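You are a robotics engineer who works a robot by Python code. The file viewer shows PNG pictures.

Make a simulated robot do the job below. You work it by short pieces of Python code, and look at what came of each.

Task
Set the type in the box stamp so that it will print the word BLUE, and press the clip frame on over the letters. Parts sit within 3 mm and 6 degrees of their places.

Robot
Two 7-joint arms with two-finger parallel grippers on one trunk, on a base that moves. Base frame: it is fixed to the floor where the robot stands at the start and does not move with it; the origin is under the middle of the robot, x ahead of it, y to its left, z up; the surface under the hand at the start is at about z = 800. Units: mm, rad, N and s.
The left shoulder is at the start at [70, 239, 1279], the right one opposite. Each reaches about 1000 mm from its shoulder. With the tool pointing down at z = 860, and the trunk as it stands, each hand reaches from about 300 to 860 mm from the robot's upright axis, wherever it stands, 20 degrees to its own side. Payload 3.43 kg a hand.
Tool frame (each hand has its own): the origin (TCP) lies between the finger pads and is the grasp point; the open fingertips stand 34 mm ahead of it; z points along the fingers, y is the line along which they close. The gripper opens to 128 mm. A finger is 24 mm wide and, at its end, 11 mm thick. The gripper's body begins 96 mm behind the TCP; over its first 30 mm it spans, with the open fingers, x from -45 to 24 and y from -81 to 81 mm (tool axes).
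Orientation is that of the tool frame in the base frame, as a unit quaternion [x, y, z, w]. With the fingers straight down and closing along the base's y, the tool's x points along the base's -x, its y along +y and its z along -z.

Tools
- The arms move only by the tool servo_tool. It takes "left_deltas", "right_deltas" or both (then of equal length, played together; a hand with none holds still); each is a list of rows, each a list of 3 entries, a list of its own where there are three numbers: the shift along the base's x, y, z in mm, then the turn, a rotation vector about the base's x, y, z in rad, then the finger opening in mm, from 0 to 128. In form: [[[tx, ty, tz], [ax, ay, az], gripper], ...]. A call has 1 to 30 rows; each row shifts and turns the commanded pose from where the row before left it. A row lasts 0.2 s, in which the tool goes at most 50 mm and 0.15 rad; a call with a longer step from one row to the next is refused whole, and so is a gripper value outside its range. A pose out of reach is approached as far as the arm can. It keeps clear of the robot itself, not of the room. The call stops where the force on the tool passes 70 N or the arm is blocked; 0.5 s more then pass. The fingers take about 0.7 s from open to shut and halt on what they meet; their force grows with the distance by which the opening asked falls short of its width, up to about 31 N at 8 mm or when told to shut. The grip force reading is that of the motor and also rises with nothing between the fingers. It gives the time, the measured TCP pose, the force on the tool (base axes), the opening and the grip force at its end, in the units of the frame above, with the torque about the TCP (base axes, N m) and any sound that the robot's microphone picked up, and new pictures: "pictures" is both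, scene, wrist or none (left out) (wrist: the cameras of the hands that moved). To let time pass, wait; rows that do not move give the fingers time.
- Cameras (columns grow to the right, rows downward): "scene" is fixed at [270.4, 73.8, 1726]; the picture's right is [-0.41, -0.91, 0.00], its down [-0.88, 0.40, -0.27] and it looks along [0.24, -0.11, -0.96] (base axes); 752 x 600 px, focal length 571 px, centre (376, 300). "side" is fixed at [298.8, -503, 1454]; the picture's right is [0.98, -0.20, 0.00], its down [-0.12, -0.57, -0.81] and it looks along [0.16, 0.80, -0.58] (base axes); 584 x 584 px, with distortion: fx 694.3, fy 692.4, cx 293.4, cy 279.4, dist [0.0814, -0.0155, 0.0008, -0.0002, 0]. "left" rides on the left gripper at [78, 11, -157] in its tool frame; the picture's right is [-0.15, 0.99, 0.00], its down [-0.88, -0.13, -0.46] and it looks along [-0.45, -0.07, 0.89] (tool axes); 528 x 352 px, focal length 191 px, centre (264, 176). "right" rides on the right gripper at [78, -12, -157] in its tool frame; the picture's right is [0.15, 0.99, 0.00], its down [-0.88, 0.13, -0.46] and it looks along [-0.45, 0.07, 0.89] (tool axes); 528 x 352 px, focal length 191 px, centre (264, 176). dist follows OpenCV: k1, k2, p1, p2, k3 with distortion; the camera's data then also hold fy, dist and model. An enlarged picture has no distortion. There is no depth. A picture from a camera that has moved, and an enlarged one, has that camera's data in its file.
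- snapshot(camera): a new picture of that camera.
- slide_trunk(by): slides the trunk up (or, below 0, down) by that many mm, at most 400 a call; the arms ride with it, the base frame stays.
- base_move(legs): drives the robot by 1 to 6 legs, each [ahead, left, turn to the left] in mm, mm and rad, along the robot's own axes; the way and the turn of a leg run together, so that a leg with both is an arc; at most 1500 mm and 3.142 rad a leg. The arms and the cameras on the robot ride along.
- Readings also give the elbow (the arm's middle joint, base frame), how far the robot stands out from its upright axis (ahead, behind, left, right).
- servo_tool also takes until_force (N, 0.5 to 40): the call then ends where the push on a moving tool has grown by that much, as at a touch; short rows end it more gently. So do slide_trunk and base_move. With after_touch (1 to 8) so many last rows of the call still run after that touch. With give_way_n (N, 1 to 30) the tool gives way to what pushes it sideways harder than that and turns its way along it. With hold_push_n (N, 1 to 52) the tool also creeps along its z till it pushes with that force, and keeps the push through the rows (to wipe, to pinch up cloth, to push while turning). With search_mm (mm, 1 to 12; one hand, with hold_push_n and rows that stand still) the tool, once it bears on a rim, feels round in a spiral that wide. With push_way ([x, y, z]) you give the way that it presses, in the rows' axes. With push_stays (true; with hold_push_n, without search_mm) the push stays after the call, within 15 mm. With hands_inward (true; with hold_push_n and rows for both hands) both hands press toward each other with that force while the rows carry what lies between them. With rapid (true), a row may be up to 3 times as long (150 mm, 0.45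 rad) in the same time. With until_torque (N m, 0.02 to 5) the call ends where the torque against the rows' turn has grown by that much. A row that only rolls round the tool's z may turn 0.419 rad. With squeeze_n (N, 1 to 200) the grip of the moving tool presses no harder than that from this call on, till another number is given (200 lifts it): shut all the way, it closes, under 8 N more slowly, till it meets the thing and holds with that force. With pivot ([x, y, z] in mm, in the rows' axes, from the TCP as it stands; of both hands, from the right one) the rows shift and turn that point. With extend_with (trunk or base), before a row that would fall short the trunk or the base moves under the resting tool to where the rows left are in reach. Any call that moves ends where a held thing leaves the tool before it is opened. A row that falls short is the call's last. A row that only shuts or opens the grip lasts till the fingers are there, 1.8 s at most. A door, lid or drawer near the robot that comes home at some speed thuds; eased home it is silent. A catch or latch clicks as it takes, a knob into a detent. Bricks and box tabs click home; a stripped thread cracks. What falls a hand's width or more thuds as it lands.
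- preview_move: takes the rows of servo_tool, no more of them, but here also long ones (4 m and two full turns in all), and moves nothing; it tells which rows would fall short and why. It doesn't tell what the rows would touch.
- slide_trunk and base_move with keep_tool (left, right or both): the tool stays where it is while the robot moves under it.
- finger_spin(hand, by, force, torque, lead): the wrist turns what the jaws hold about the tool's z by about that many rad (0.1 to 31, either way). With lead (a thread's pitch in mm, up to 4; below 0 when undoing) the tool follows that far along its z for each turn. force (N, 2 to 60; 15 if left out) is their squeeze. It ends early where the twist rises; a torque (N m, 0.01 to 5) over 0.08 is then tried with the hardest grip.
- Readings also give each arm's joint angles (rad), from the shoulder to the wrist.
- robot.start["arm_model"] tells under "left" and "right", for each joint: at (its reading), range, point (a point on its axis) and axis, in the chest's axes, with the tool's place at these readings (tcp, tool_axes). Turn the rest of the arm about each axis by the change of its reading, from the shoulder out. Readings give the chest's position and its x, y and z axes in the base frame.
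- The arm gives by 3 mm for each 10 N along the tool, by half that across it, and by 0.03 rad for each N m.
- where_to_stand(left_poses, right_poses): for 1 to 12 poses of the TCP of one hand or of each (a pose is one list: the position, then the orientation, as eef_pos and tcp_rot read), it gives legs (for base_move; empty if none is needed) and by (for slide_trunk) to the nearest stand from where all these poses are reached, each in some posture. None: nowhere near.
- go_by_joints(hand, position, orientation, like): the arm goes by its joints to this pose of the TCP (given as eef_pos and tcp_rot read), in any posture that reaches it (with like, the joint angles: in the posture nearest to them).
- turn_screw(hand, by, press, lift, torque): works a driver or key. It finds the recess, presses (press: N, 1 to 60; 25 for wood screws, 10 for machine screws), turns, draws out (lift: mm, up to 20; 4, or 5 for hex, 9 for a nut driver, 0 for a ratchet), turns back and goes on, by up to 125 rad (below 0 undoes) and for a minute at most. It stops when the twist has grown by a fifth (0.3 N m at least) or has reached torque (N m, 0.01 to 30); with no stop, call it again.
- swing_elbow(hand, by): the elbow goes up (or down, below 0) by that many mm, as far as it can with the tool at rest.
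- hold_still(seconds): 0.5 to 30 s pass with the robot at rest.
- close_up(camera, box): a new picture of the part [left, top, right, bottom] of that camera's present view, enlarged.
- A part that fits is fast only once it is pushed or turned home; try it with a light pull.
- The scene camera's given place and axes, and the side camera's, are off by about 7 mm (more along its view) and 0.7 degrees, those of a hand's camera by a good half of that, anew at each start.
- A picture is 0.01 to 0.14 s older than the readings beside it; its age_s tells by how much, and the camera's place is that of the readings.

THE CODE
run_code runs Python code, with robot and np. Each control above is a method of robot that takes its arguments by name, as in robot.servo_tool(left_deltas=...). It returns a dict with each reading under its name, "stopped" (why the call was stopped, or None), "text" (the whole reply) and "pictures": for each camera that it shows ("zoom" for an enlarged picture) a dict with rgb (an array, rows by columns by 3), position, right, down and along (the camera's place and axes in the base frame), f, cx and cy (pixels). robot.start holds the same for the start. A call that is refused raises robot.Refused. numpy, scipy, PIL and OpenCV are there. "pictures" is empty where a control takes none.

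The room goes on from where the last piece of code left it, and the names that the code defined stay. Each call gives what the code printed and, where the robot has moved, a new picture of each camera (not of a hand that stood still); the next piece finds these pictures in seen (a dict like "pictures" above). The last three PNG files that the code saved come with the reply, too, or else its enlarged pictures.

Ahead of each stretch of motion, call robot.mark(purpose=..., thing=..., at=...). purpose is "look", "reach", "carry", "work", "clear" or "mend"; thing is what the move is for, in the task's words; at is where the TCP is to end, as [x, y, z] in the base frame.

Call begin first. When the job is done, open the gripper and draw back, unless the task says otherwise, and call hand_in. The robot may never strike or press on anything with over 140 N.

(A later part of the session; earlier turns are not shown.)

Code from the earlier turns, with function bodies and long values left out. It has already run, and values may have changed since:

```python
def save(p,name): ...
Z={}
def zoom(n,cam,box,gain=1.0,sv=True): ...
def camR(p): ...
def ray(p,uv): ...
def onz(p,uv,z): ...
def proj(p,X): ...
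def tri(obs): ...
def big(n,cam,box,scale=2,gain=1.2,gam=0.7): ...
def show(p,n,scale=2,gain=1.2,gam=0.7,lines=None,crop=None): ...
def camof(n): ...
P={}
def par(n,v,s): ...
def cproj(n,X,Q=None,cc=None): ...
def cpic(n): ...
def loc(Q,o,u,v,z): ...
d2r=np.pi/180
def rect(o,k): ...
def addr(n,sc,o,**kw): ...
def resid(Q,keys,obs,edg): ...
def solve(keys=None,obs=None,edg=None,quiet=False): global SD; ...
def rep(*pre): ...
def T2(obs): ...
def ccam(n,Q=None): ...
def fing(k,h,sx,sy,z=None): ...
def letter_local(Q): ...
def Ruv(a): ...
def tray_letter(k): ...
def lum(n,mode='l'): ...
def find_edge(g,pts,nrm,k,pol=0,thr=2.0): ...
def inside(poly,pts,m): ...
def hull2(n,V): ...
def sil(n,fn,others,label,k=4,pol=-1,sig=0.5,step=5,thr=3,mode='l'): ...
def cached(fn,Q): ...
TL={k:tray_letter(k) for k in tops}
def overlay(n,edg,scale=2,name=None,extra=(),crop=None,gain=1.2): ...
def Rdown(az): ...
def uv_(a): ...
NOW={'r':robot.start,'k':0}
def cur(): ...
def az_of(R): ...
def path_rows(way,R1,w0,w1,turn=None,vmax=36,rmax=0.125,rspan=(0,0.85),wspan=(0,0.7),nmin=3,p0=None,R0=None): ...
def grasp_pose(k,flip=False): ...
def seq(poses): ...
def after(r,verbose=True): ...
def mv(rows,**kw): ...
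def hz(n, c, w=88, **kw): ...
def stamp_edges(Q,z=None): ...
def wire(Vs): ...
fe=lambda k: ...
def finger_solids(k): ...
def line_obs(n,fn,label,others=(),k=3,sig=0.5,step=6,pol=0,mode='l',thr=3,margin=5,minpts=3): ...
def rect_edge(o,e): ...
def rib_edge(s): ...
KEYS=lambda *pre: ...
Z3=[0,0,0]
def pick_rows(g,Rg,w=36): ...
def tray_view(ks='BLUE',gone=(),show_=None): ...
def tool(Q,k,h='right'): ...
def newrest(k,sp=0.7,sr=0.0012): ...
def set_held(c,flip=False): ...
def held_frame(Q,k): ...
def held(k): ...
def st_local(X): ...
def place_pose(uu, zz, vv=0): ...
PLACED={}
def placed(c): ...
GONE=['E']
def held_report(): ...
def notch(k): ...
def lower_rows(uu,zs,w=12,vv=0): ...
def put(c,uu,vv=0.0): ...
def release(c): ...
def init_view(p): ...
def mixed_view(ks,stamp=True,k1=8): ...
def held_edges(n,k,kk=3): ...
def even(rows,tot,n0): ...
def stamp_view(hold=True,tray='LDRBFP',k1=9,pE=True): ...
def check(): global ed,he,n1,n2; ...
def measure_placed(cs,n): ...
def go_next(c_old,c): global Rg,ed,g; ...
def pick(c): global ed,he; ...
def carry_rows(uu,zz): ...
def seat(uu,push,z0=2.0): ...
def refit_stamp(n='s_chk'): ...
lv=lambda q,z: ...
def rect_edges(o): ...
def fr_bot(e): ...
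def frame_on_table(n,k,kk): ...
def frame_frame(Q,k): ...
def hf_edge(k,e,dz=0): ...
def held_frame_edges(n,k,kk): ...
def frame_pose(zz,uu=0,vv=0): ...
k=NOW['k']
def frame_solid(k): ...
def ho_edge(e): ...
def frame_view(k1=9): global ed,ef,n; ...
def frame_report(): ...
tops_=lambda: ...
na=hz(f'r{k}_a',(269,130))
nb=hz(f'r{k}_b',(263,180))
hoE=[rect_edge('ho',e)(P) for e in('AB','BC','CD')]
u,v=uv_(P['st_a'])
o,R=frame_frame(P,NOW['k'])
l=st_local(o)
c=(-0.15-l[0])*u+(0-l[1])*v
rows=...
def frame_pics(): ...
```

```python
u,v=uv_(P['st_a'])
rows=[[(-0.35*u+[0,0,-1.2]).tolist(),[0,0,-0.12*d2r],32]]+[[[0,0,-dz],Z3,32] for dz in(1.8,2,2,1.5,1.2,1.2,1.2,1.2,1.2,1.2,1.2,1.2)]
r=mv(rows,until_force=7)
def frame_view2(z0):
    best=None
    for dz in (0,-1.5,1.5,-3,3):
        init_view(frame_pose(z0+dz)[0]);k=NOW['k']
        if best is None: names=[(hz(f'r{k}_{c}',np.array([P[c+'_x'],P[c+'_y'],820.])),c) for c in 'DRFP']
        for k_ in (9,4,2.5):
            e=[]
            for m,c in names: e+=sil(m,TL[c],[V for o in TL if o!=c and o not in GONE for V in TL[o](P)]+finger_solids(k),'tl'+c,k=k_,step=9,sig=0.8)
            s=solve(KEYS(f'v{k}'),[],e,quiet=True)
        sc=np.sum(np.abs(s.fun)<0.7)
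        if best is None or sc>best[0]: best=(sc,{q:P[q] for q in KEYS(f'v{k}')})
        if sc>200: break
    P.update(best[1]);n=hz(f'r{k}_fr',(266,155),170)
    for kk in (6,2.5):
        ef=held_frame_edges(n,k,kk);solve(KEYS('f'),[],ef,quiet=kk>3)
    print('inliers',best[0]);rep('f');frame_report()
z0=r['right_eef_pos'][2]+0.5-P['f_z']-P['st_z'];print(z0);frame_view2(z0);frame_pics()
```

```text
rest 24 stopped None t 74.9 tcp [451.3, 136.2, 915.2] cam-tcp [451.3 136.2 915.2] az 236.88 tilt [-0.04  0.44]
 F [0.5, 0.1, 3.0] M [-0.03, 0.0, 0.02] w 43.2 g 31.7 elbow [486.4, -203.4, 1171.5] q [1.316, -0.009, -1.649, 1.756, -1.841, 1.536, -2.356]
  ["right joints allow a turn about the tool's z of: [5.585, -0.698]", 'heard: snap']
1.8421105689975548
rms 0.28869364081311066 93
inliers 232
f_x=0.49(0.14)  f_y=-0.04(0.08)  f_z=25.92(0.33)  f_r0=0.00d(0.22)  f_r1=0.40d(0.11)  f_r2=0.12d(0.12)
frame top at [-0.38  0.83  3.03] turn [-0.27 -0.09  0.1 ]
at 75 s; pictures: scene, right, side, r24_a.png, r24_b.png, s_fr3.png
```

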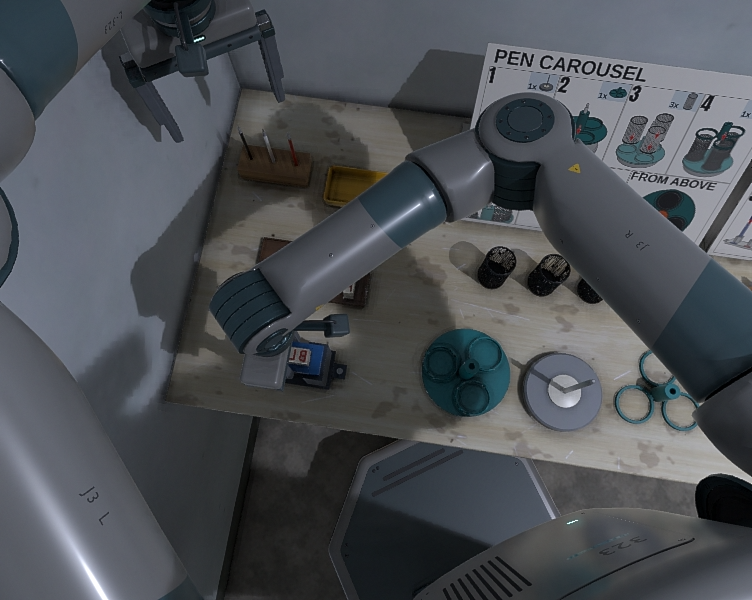

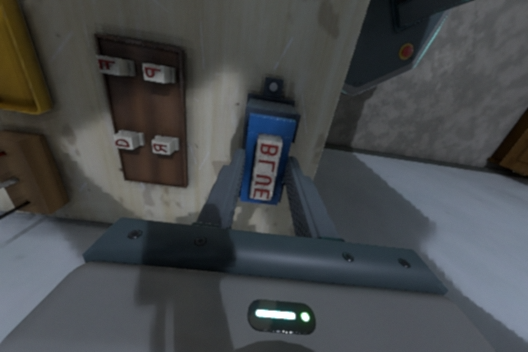

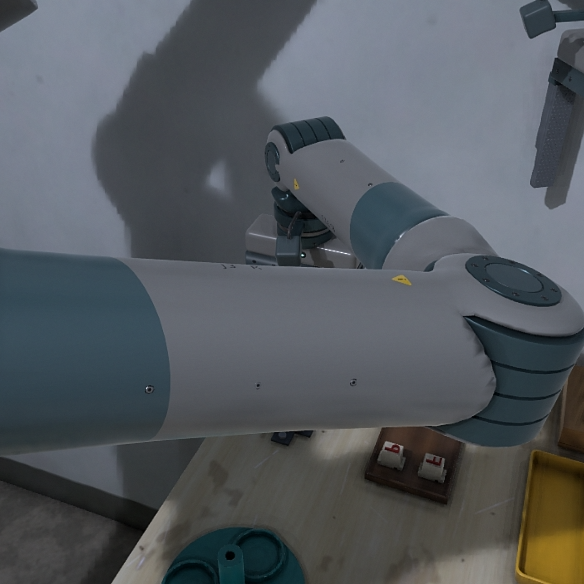

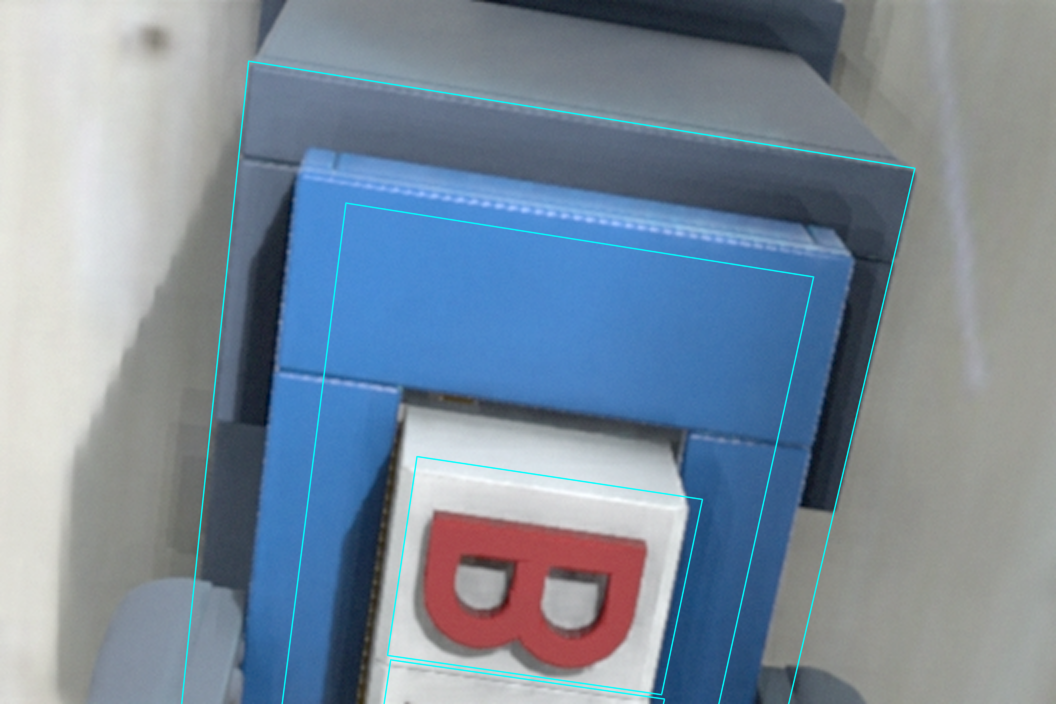

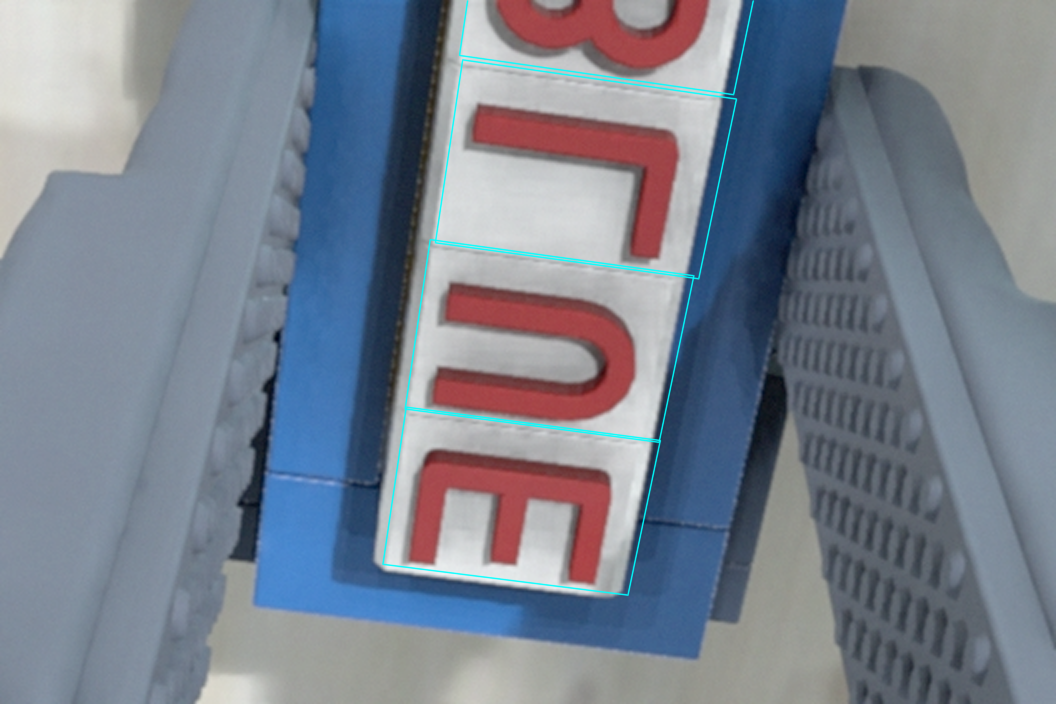

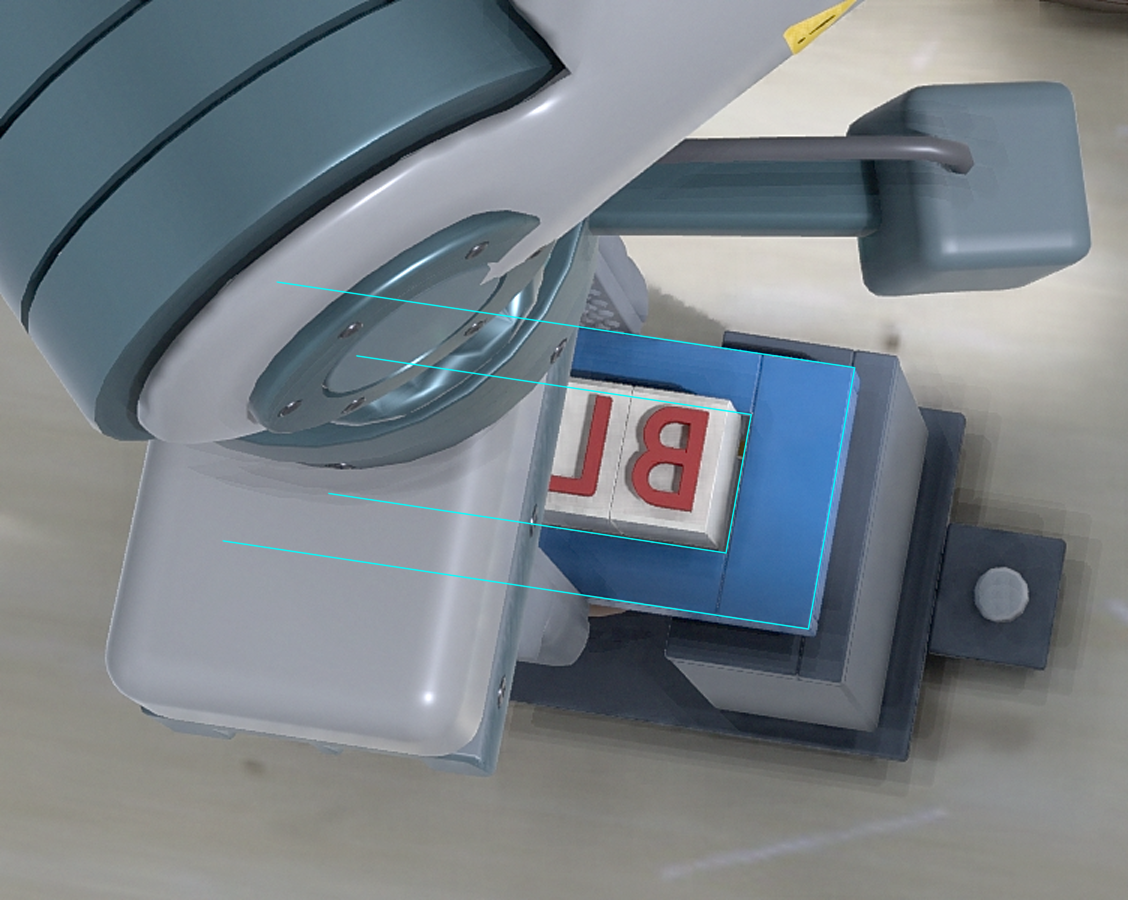

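```python
robot.mark(purpose='work',thing='clip frame',at=frame_pose(2.2)[0].tolist())
r=mv([[[0,0,-1.2],Z3,32]]*7,until_force=17)
z0=2.7;frame_view2(z0);frame_pics()
```

```text
rest 25 stopped stopped in row 7 (right hand): the force on the tool changed by as much as was asked; the commanded pose now lies on the row's line, as far along as the tool got t 77.0 tcp [451.5, 136.4, 915.2] cam-tcp [451.5 136.4 915.2] az 236.87 tilt [-0.05  0.42]
 F [1.0, 0.2, 0.8] M [0.06, 0.0, 0.0] w 43.2 g 30.7 elbow [486.4, -203.4, 1171.5] q [1.318, -0.009, -1.649, 1.758, -1.84, 1.536, -2.354]
  ["right joints allow a turn about the tool's z of: [5.585, -0.698]", "stopped in row 7 (right hand): the force on the tool changed by as much as was asked; the commanded pose now lies on the row's line, as far along as the tool got"]
rms 0.3408488618856502 96
inliers 235
f_x=0.52(0.14)  f_y=-0.08(0.08)  f_z=25.79(0.33)  f_r0=-0.02d(0.22)  f_r1=0.40d(0.11)  f_r2=0.13d(0.12)
frame top at [-0.59  0.89  3.31] turn [-0.29 -0.09  0.09]
at 77 s; pictures: scene, side, r25_a.png, r25_b.png, s_fr3.png
```

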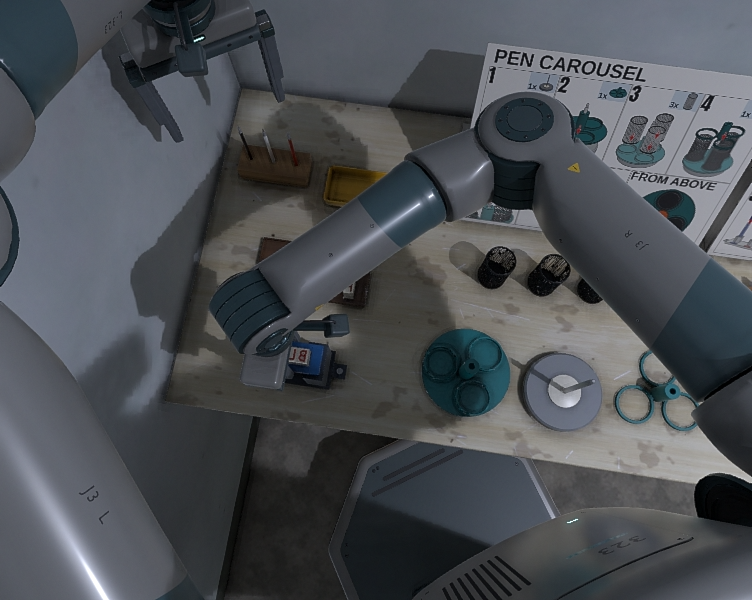

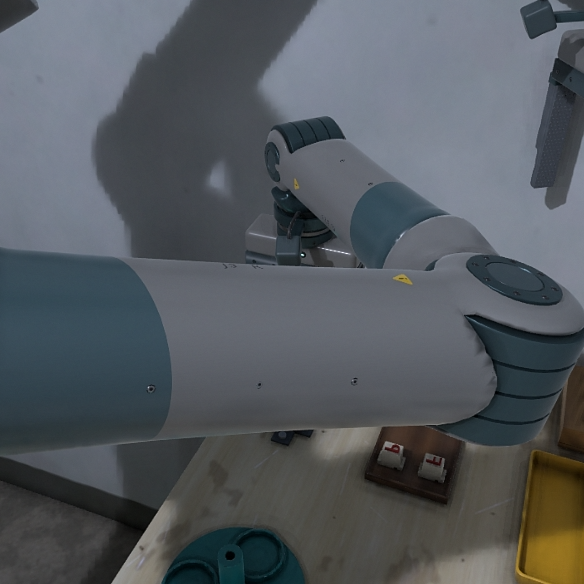

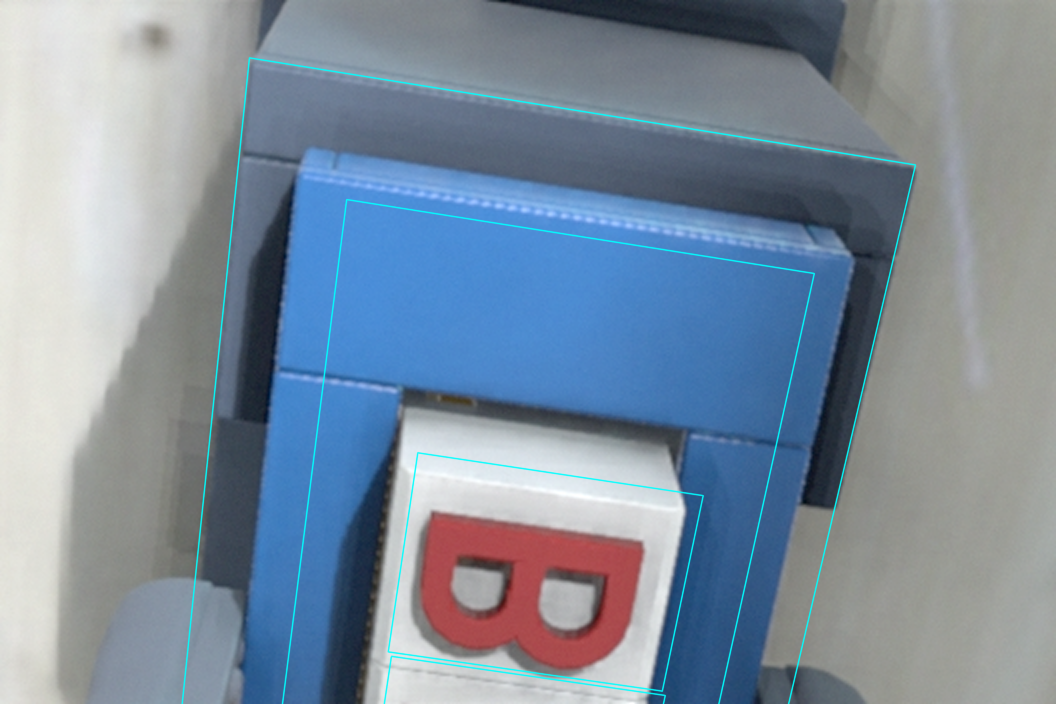

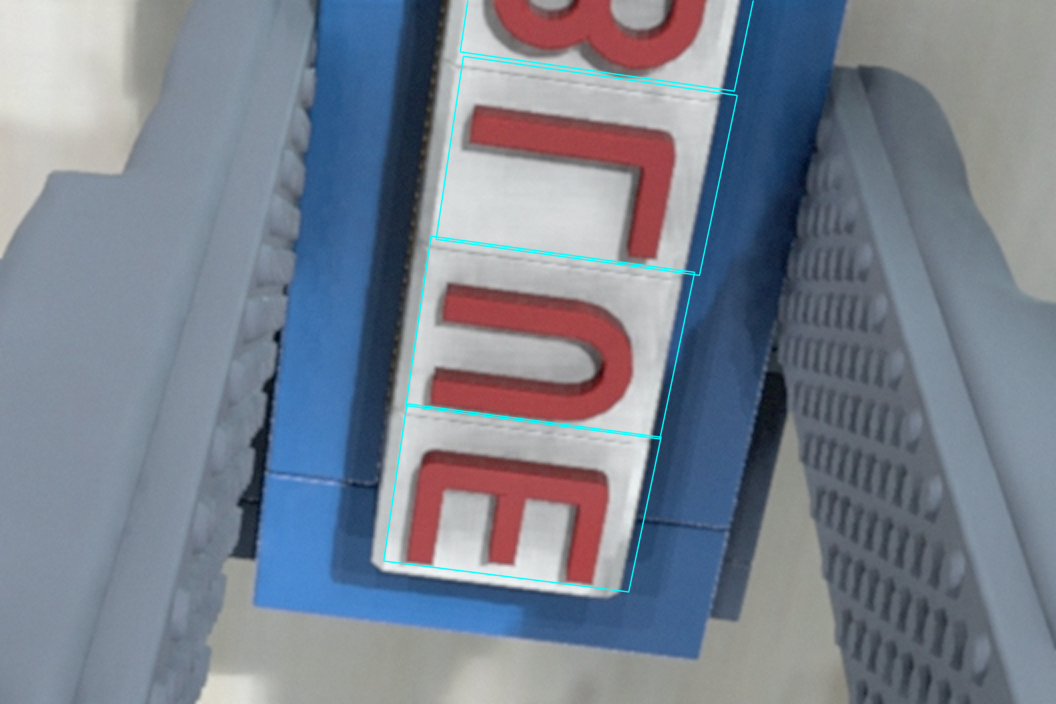

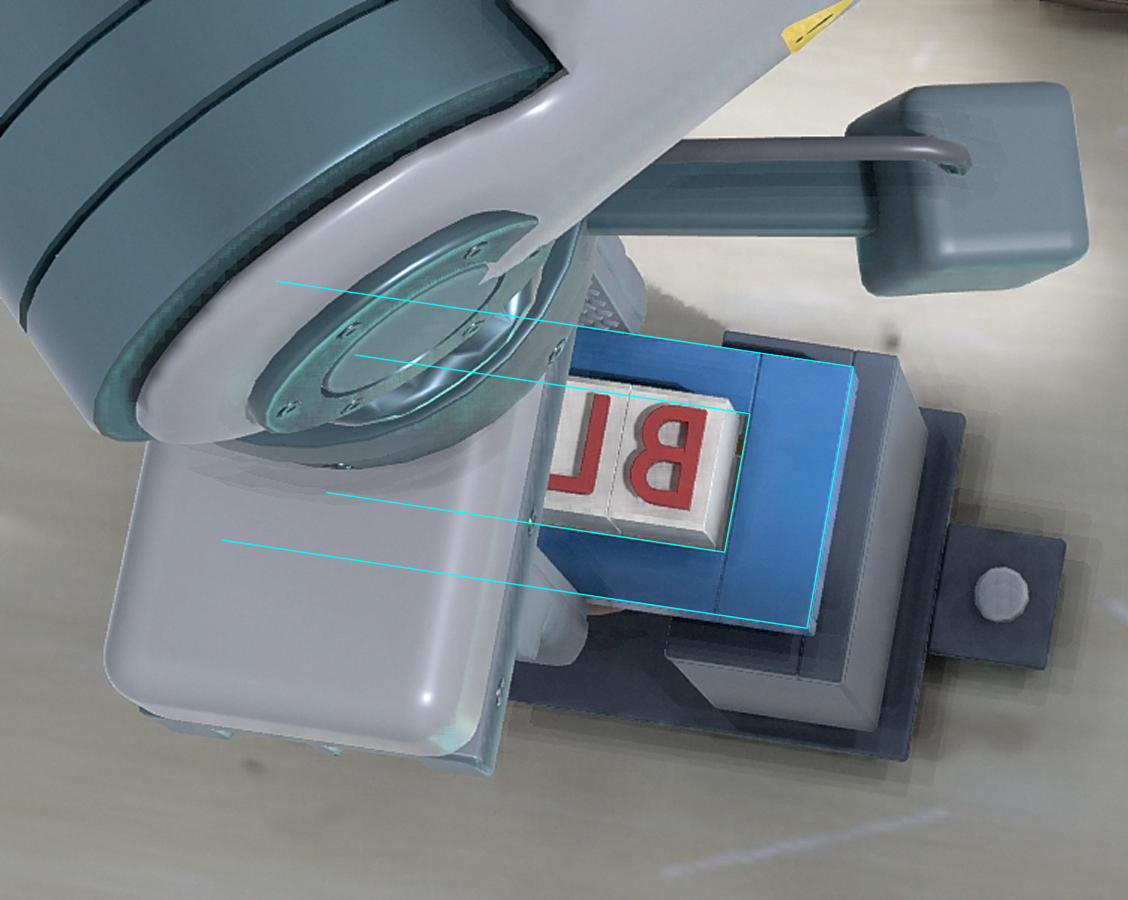

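```python
p0,R0=cur();end=np.array([480,0,1040.])
robot.mark(purpose='clear',thing='clip frame',at=end.tolist())
up=p0+[0,0,36]
rows=[[Z3,Z3,50],[Z3,Z3,60],[[0,0,5],Z3,62],[[0,0,12],Z3,62],[[0,0,19],Z3,62]]+path_rows([up+[4,-18,35],end],R0,62,90,vmax=35,p0=up,R0=R0)
r=mv(rows)
big('s_end','scene',[228,305,354,405],scale=1.5);big('d_end','side',[255,305,352,402],scale=1.5)
n=hz('r_end',loc(P,'st',0,0,P['st_z']),110);show(Z[n],n,2,1.3)
```

```text
rest 26 stopped None t 80.8 tcp [480.0, 0.1, 1040.4] cam-tcp [ 480.     0.1 1040.4] az 236.57 tilt [0.23 0.1 ]
 F [-1.3, 0.1, 0.0] M [-0.02, 0.03, 0.0] w 90.3 g 0.1 elbow [487.3, -335.9, 1251.0] q [1.492, 0.305, -1.491, 2.021, -1.623, 1.653, -2.419]
  ["right joints allow a turn about the tool's z of: [5.411, -0.524]"]
at 81 s; pictures: scene, right, side, s_end.png, d_end.png, r_end.png
```

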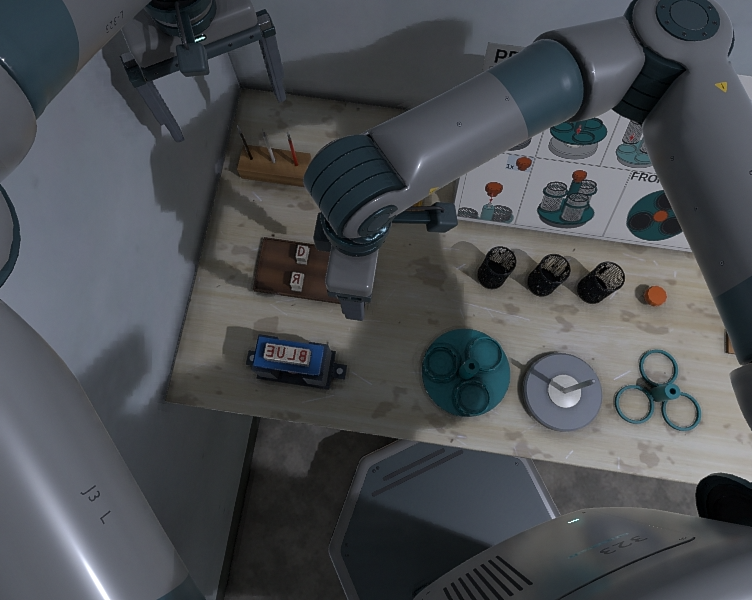

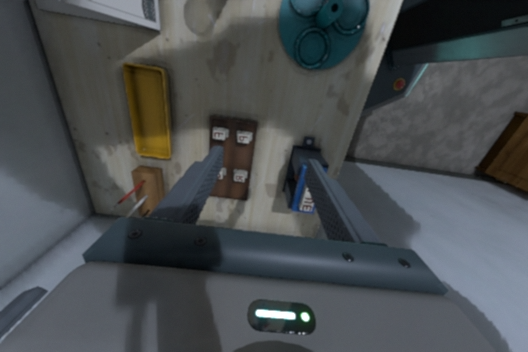

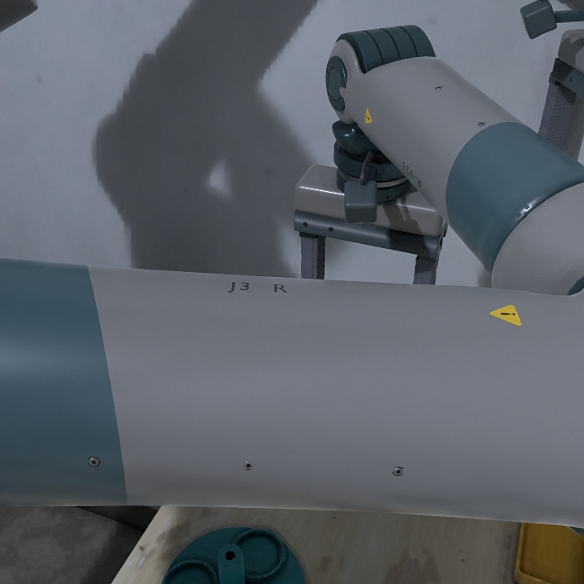

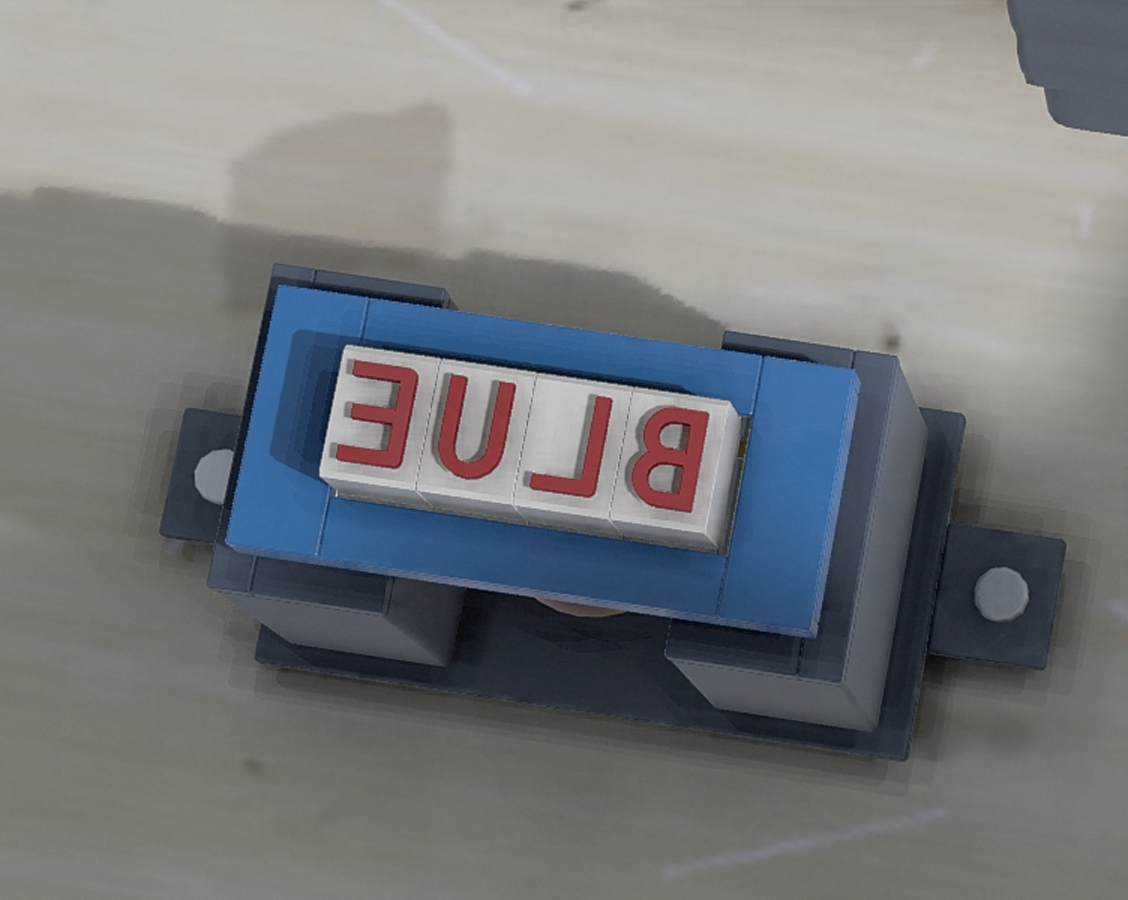

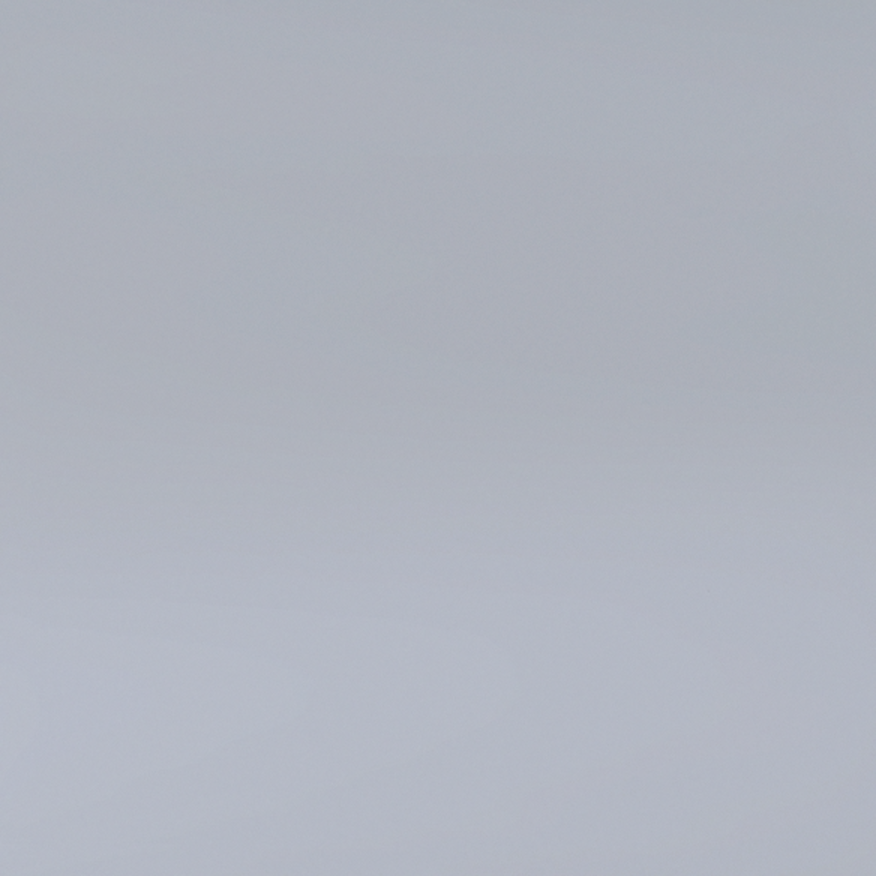

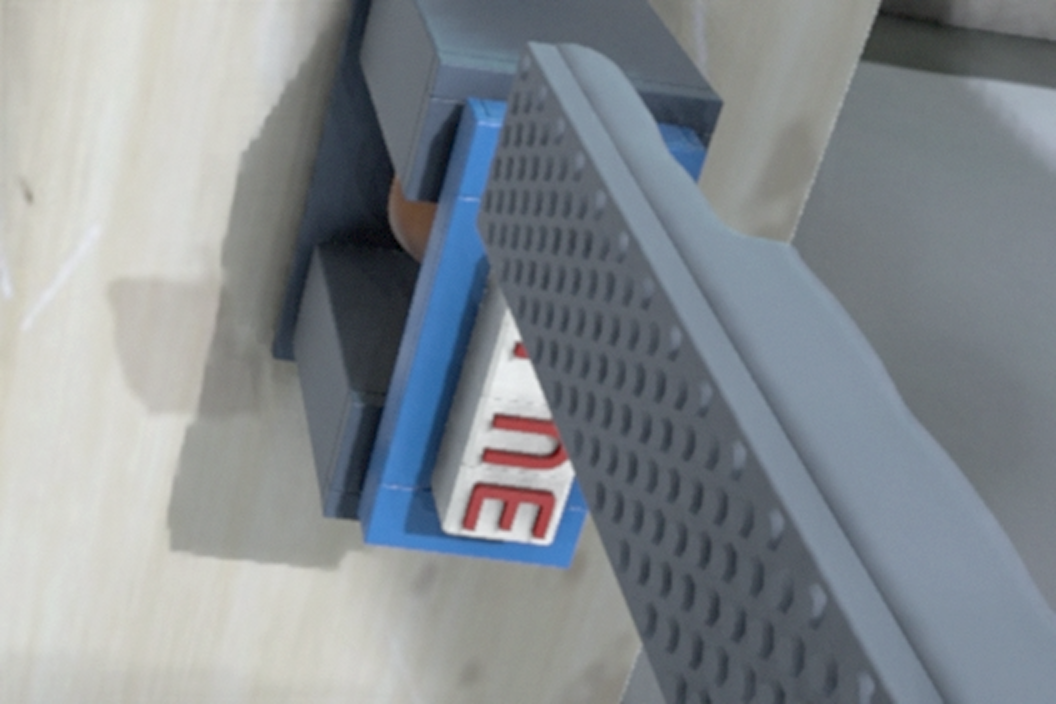

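Request:
hand_in()

```text
Handed in.
```

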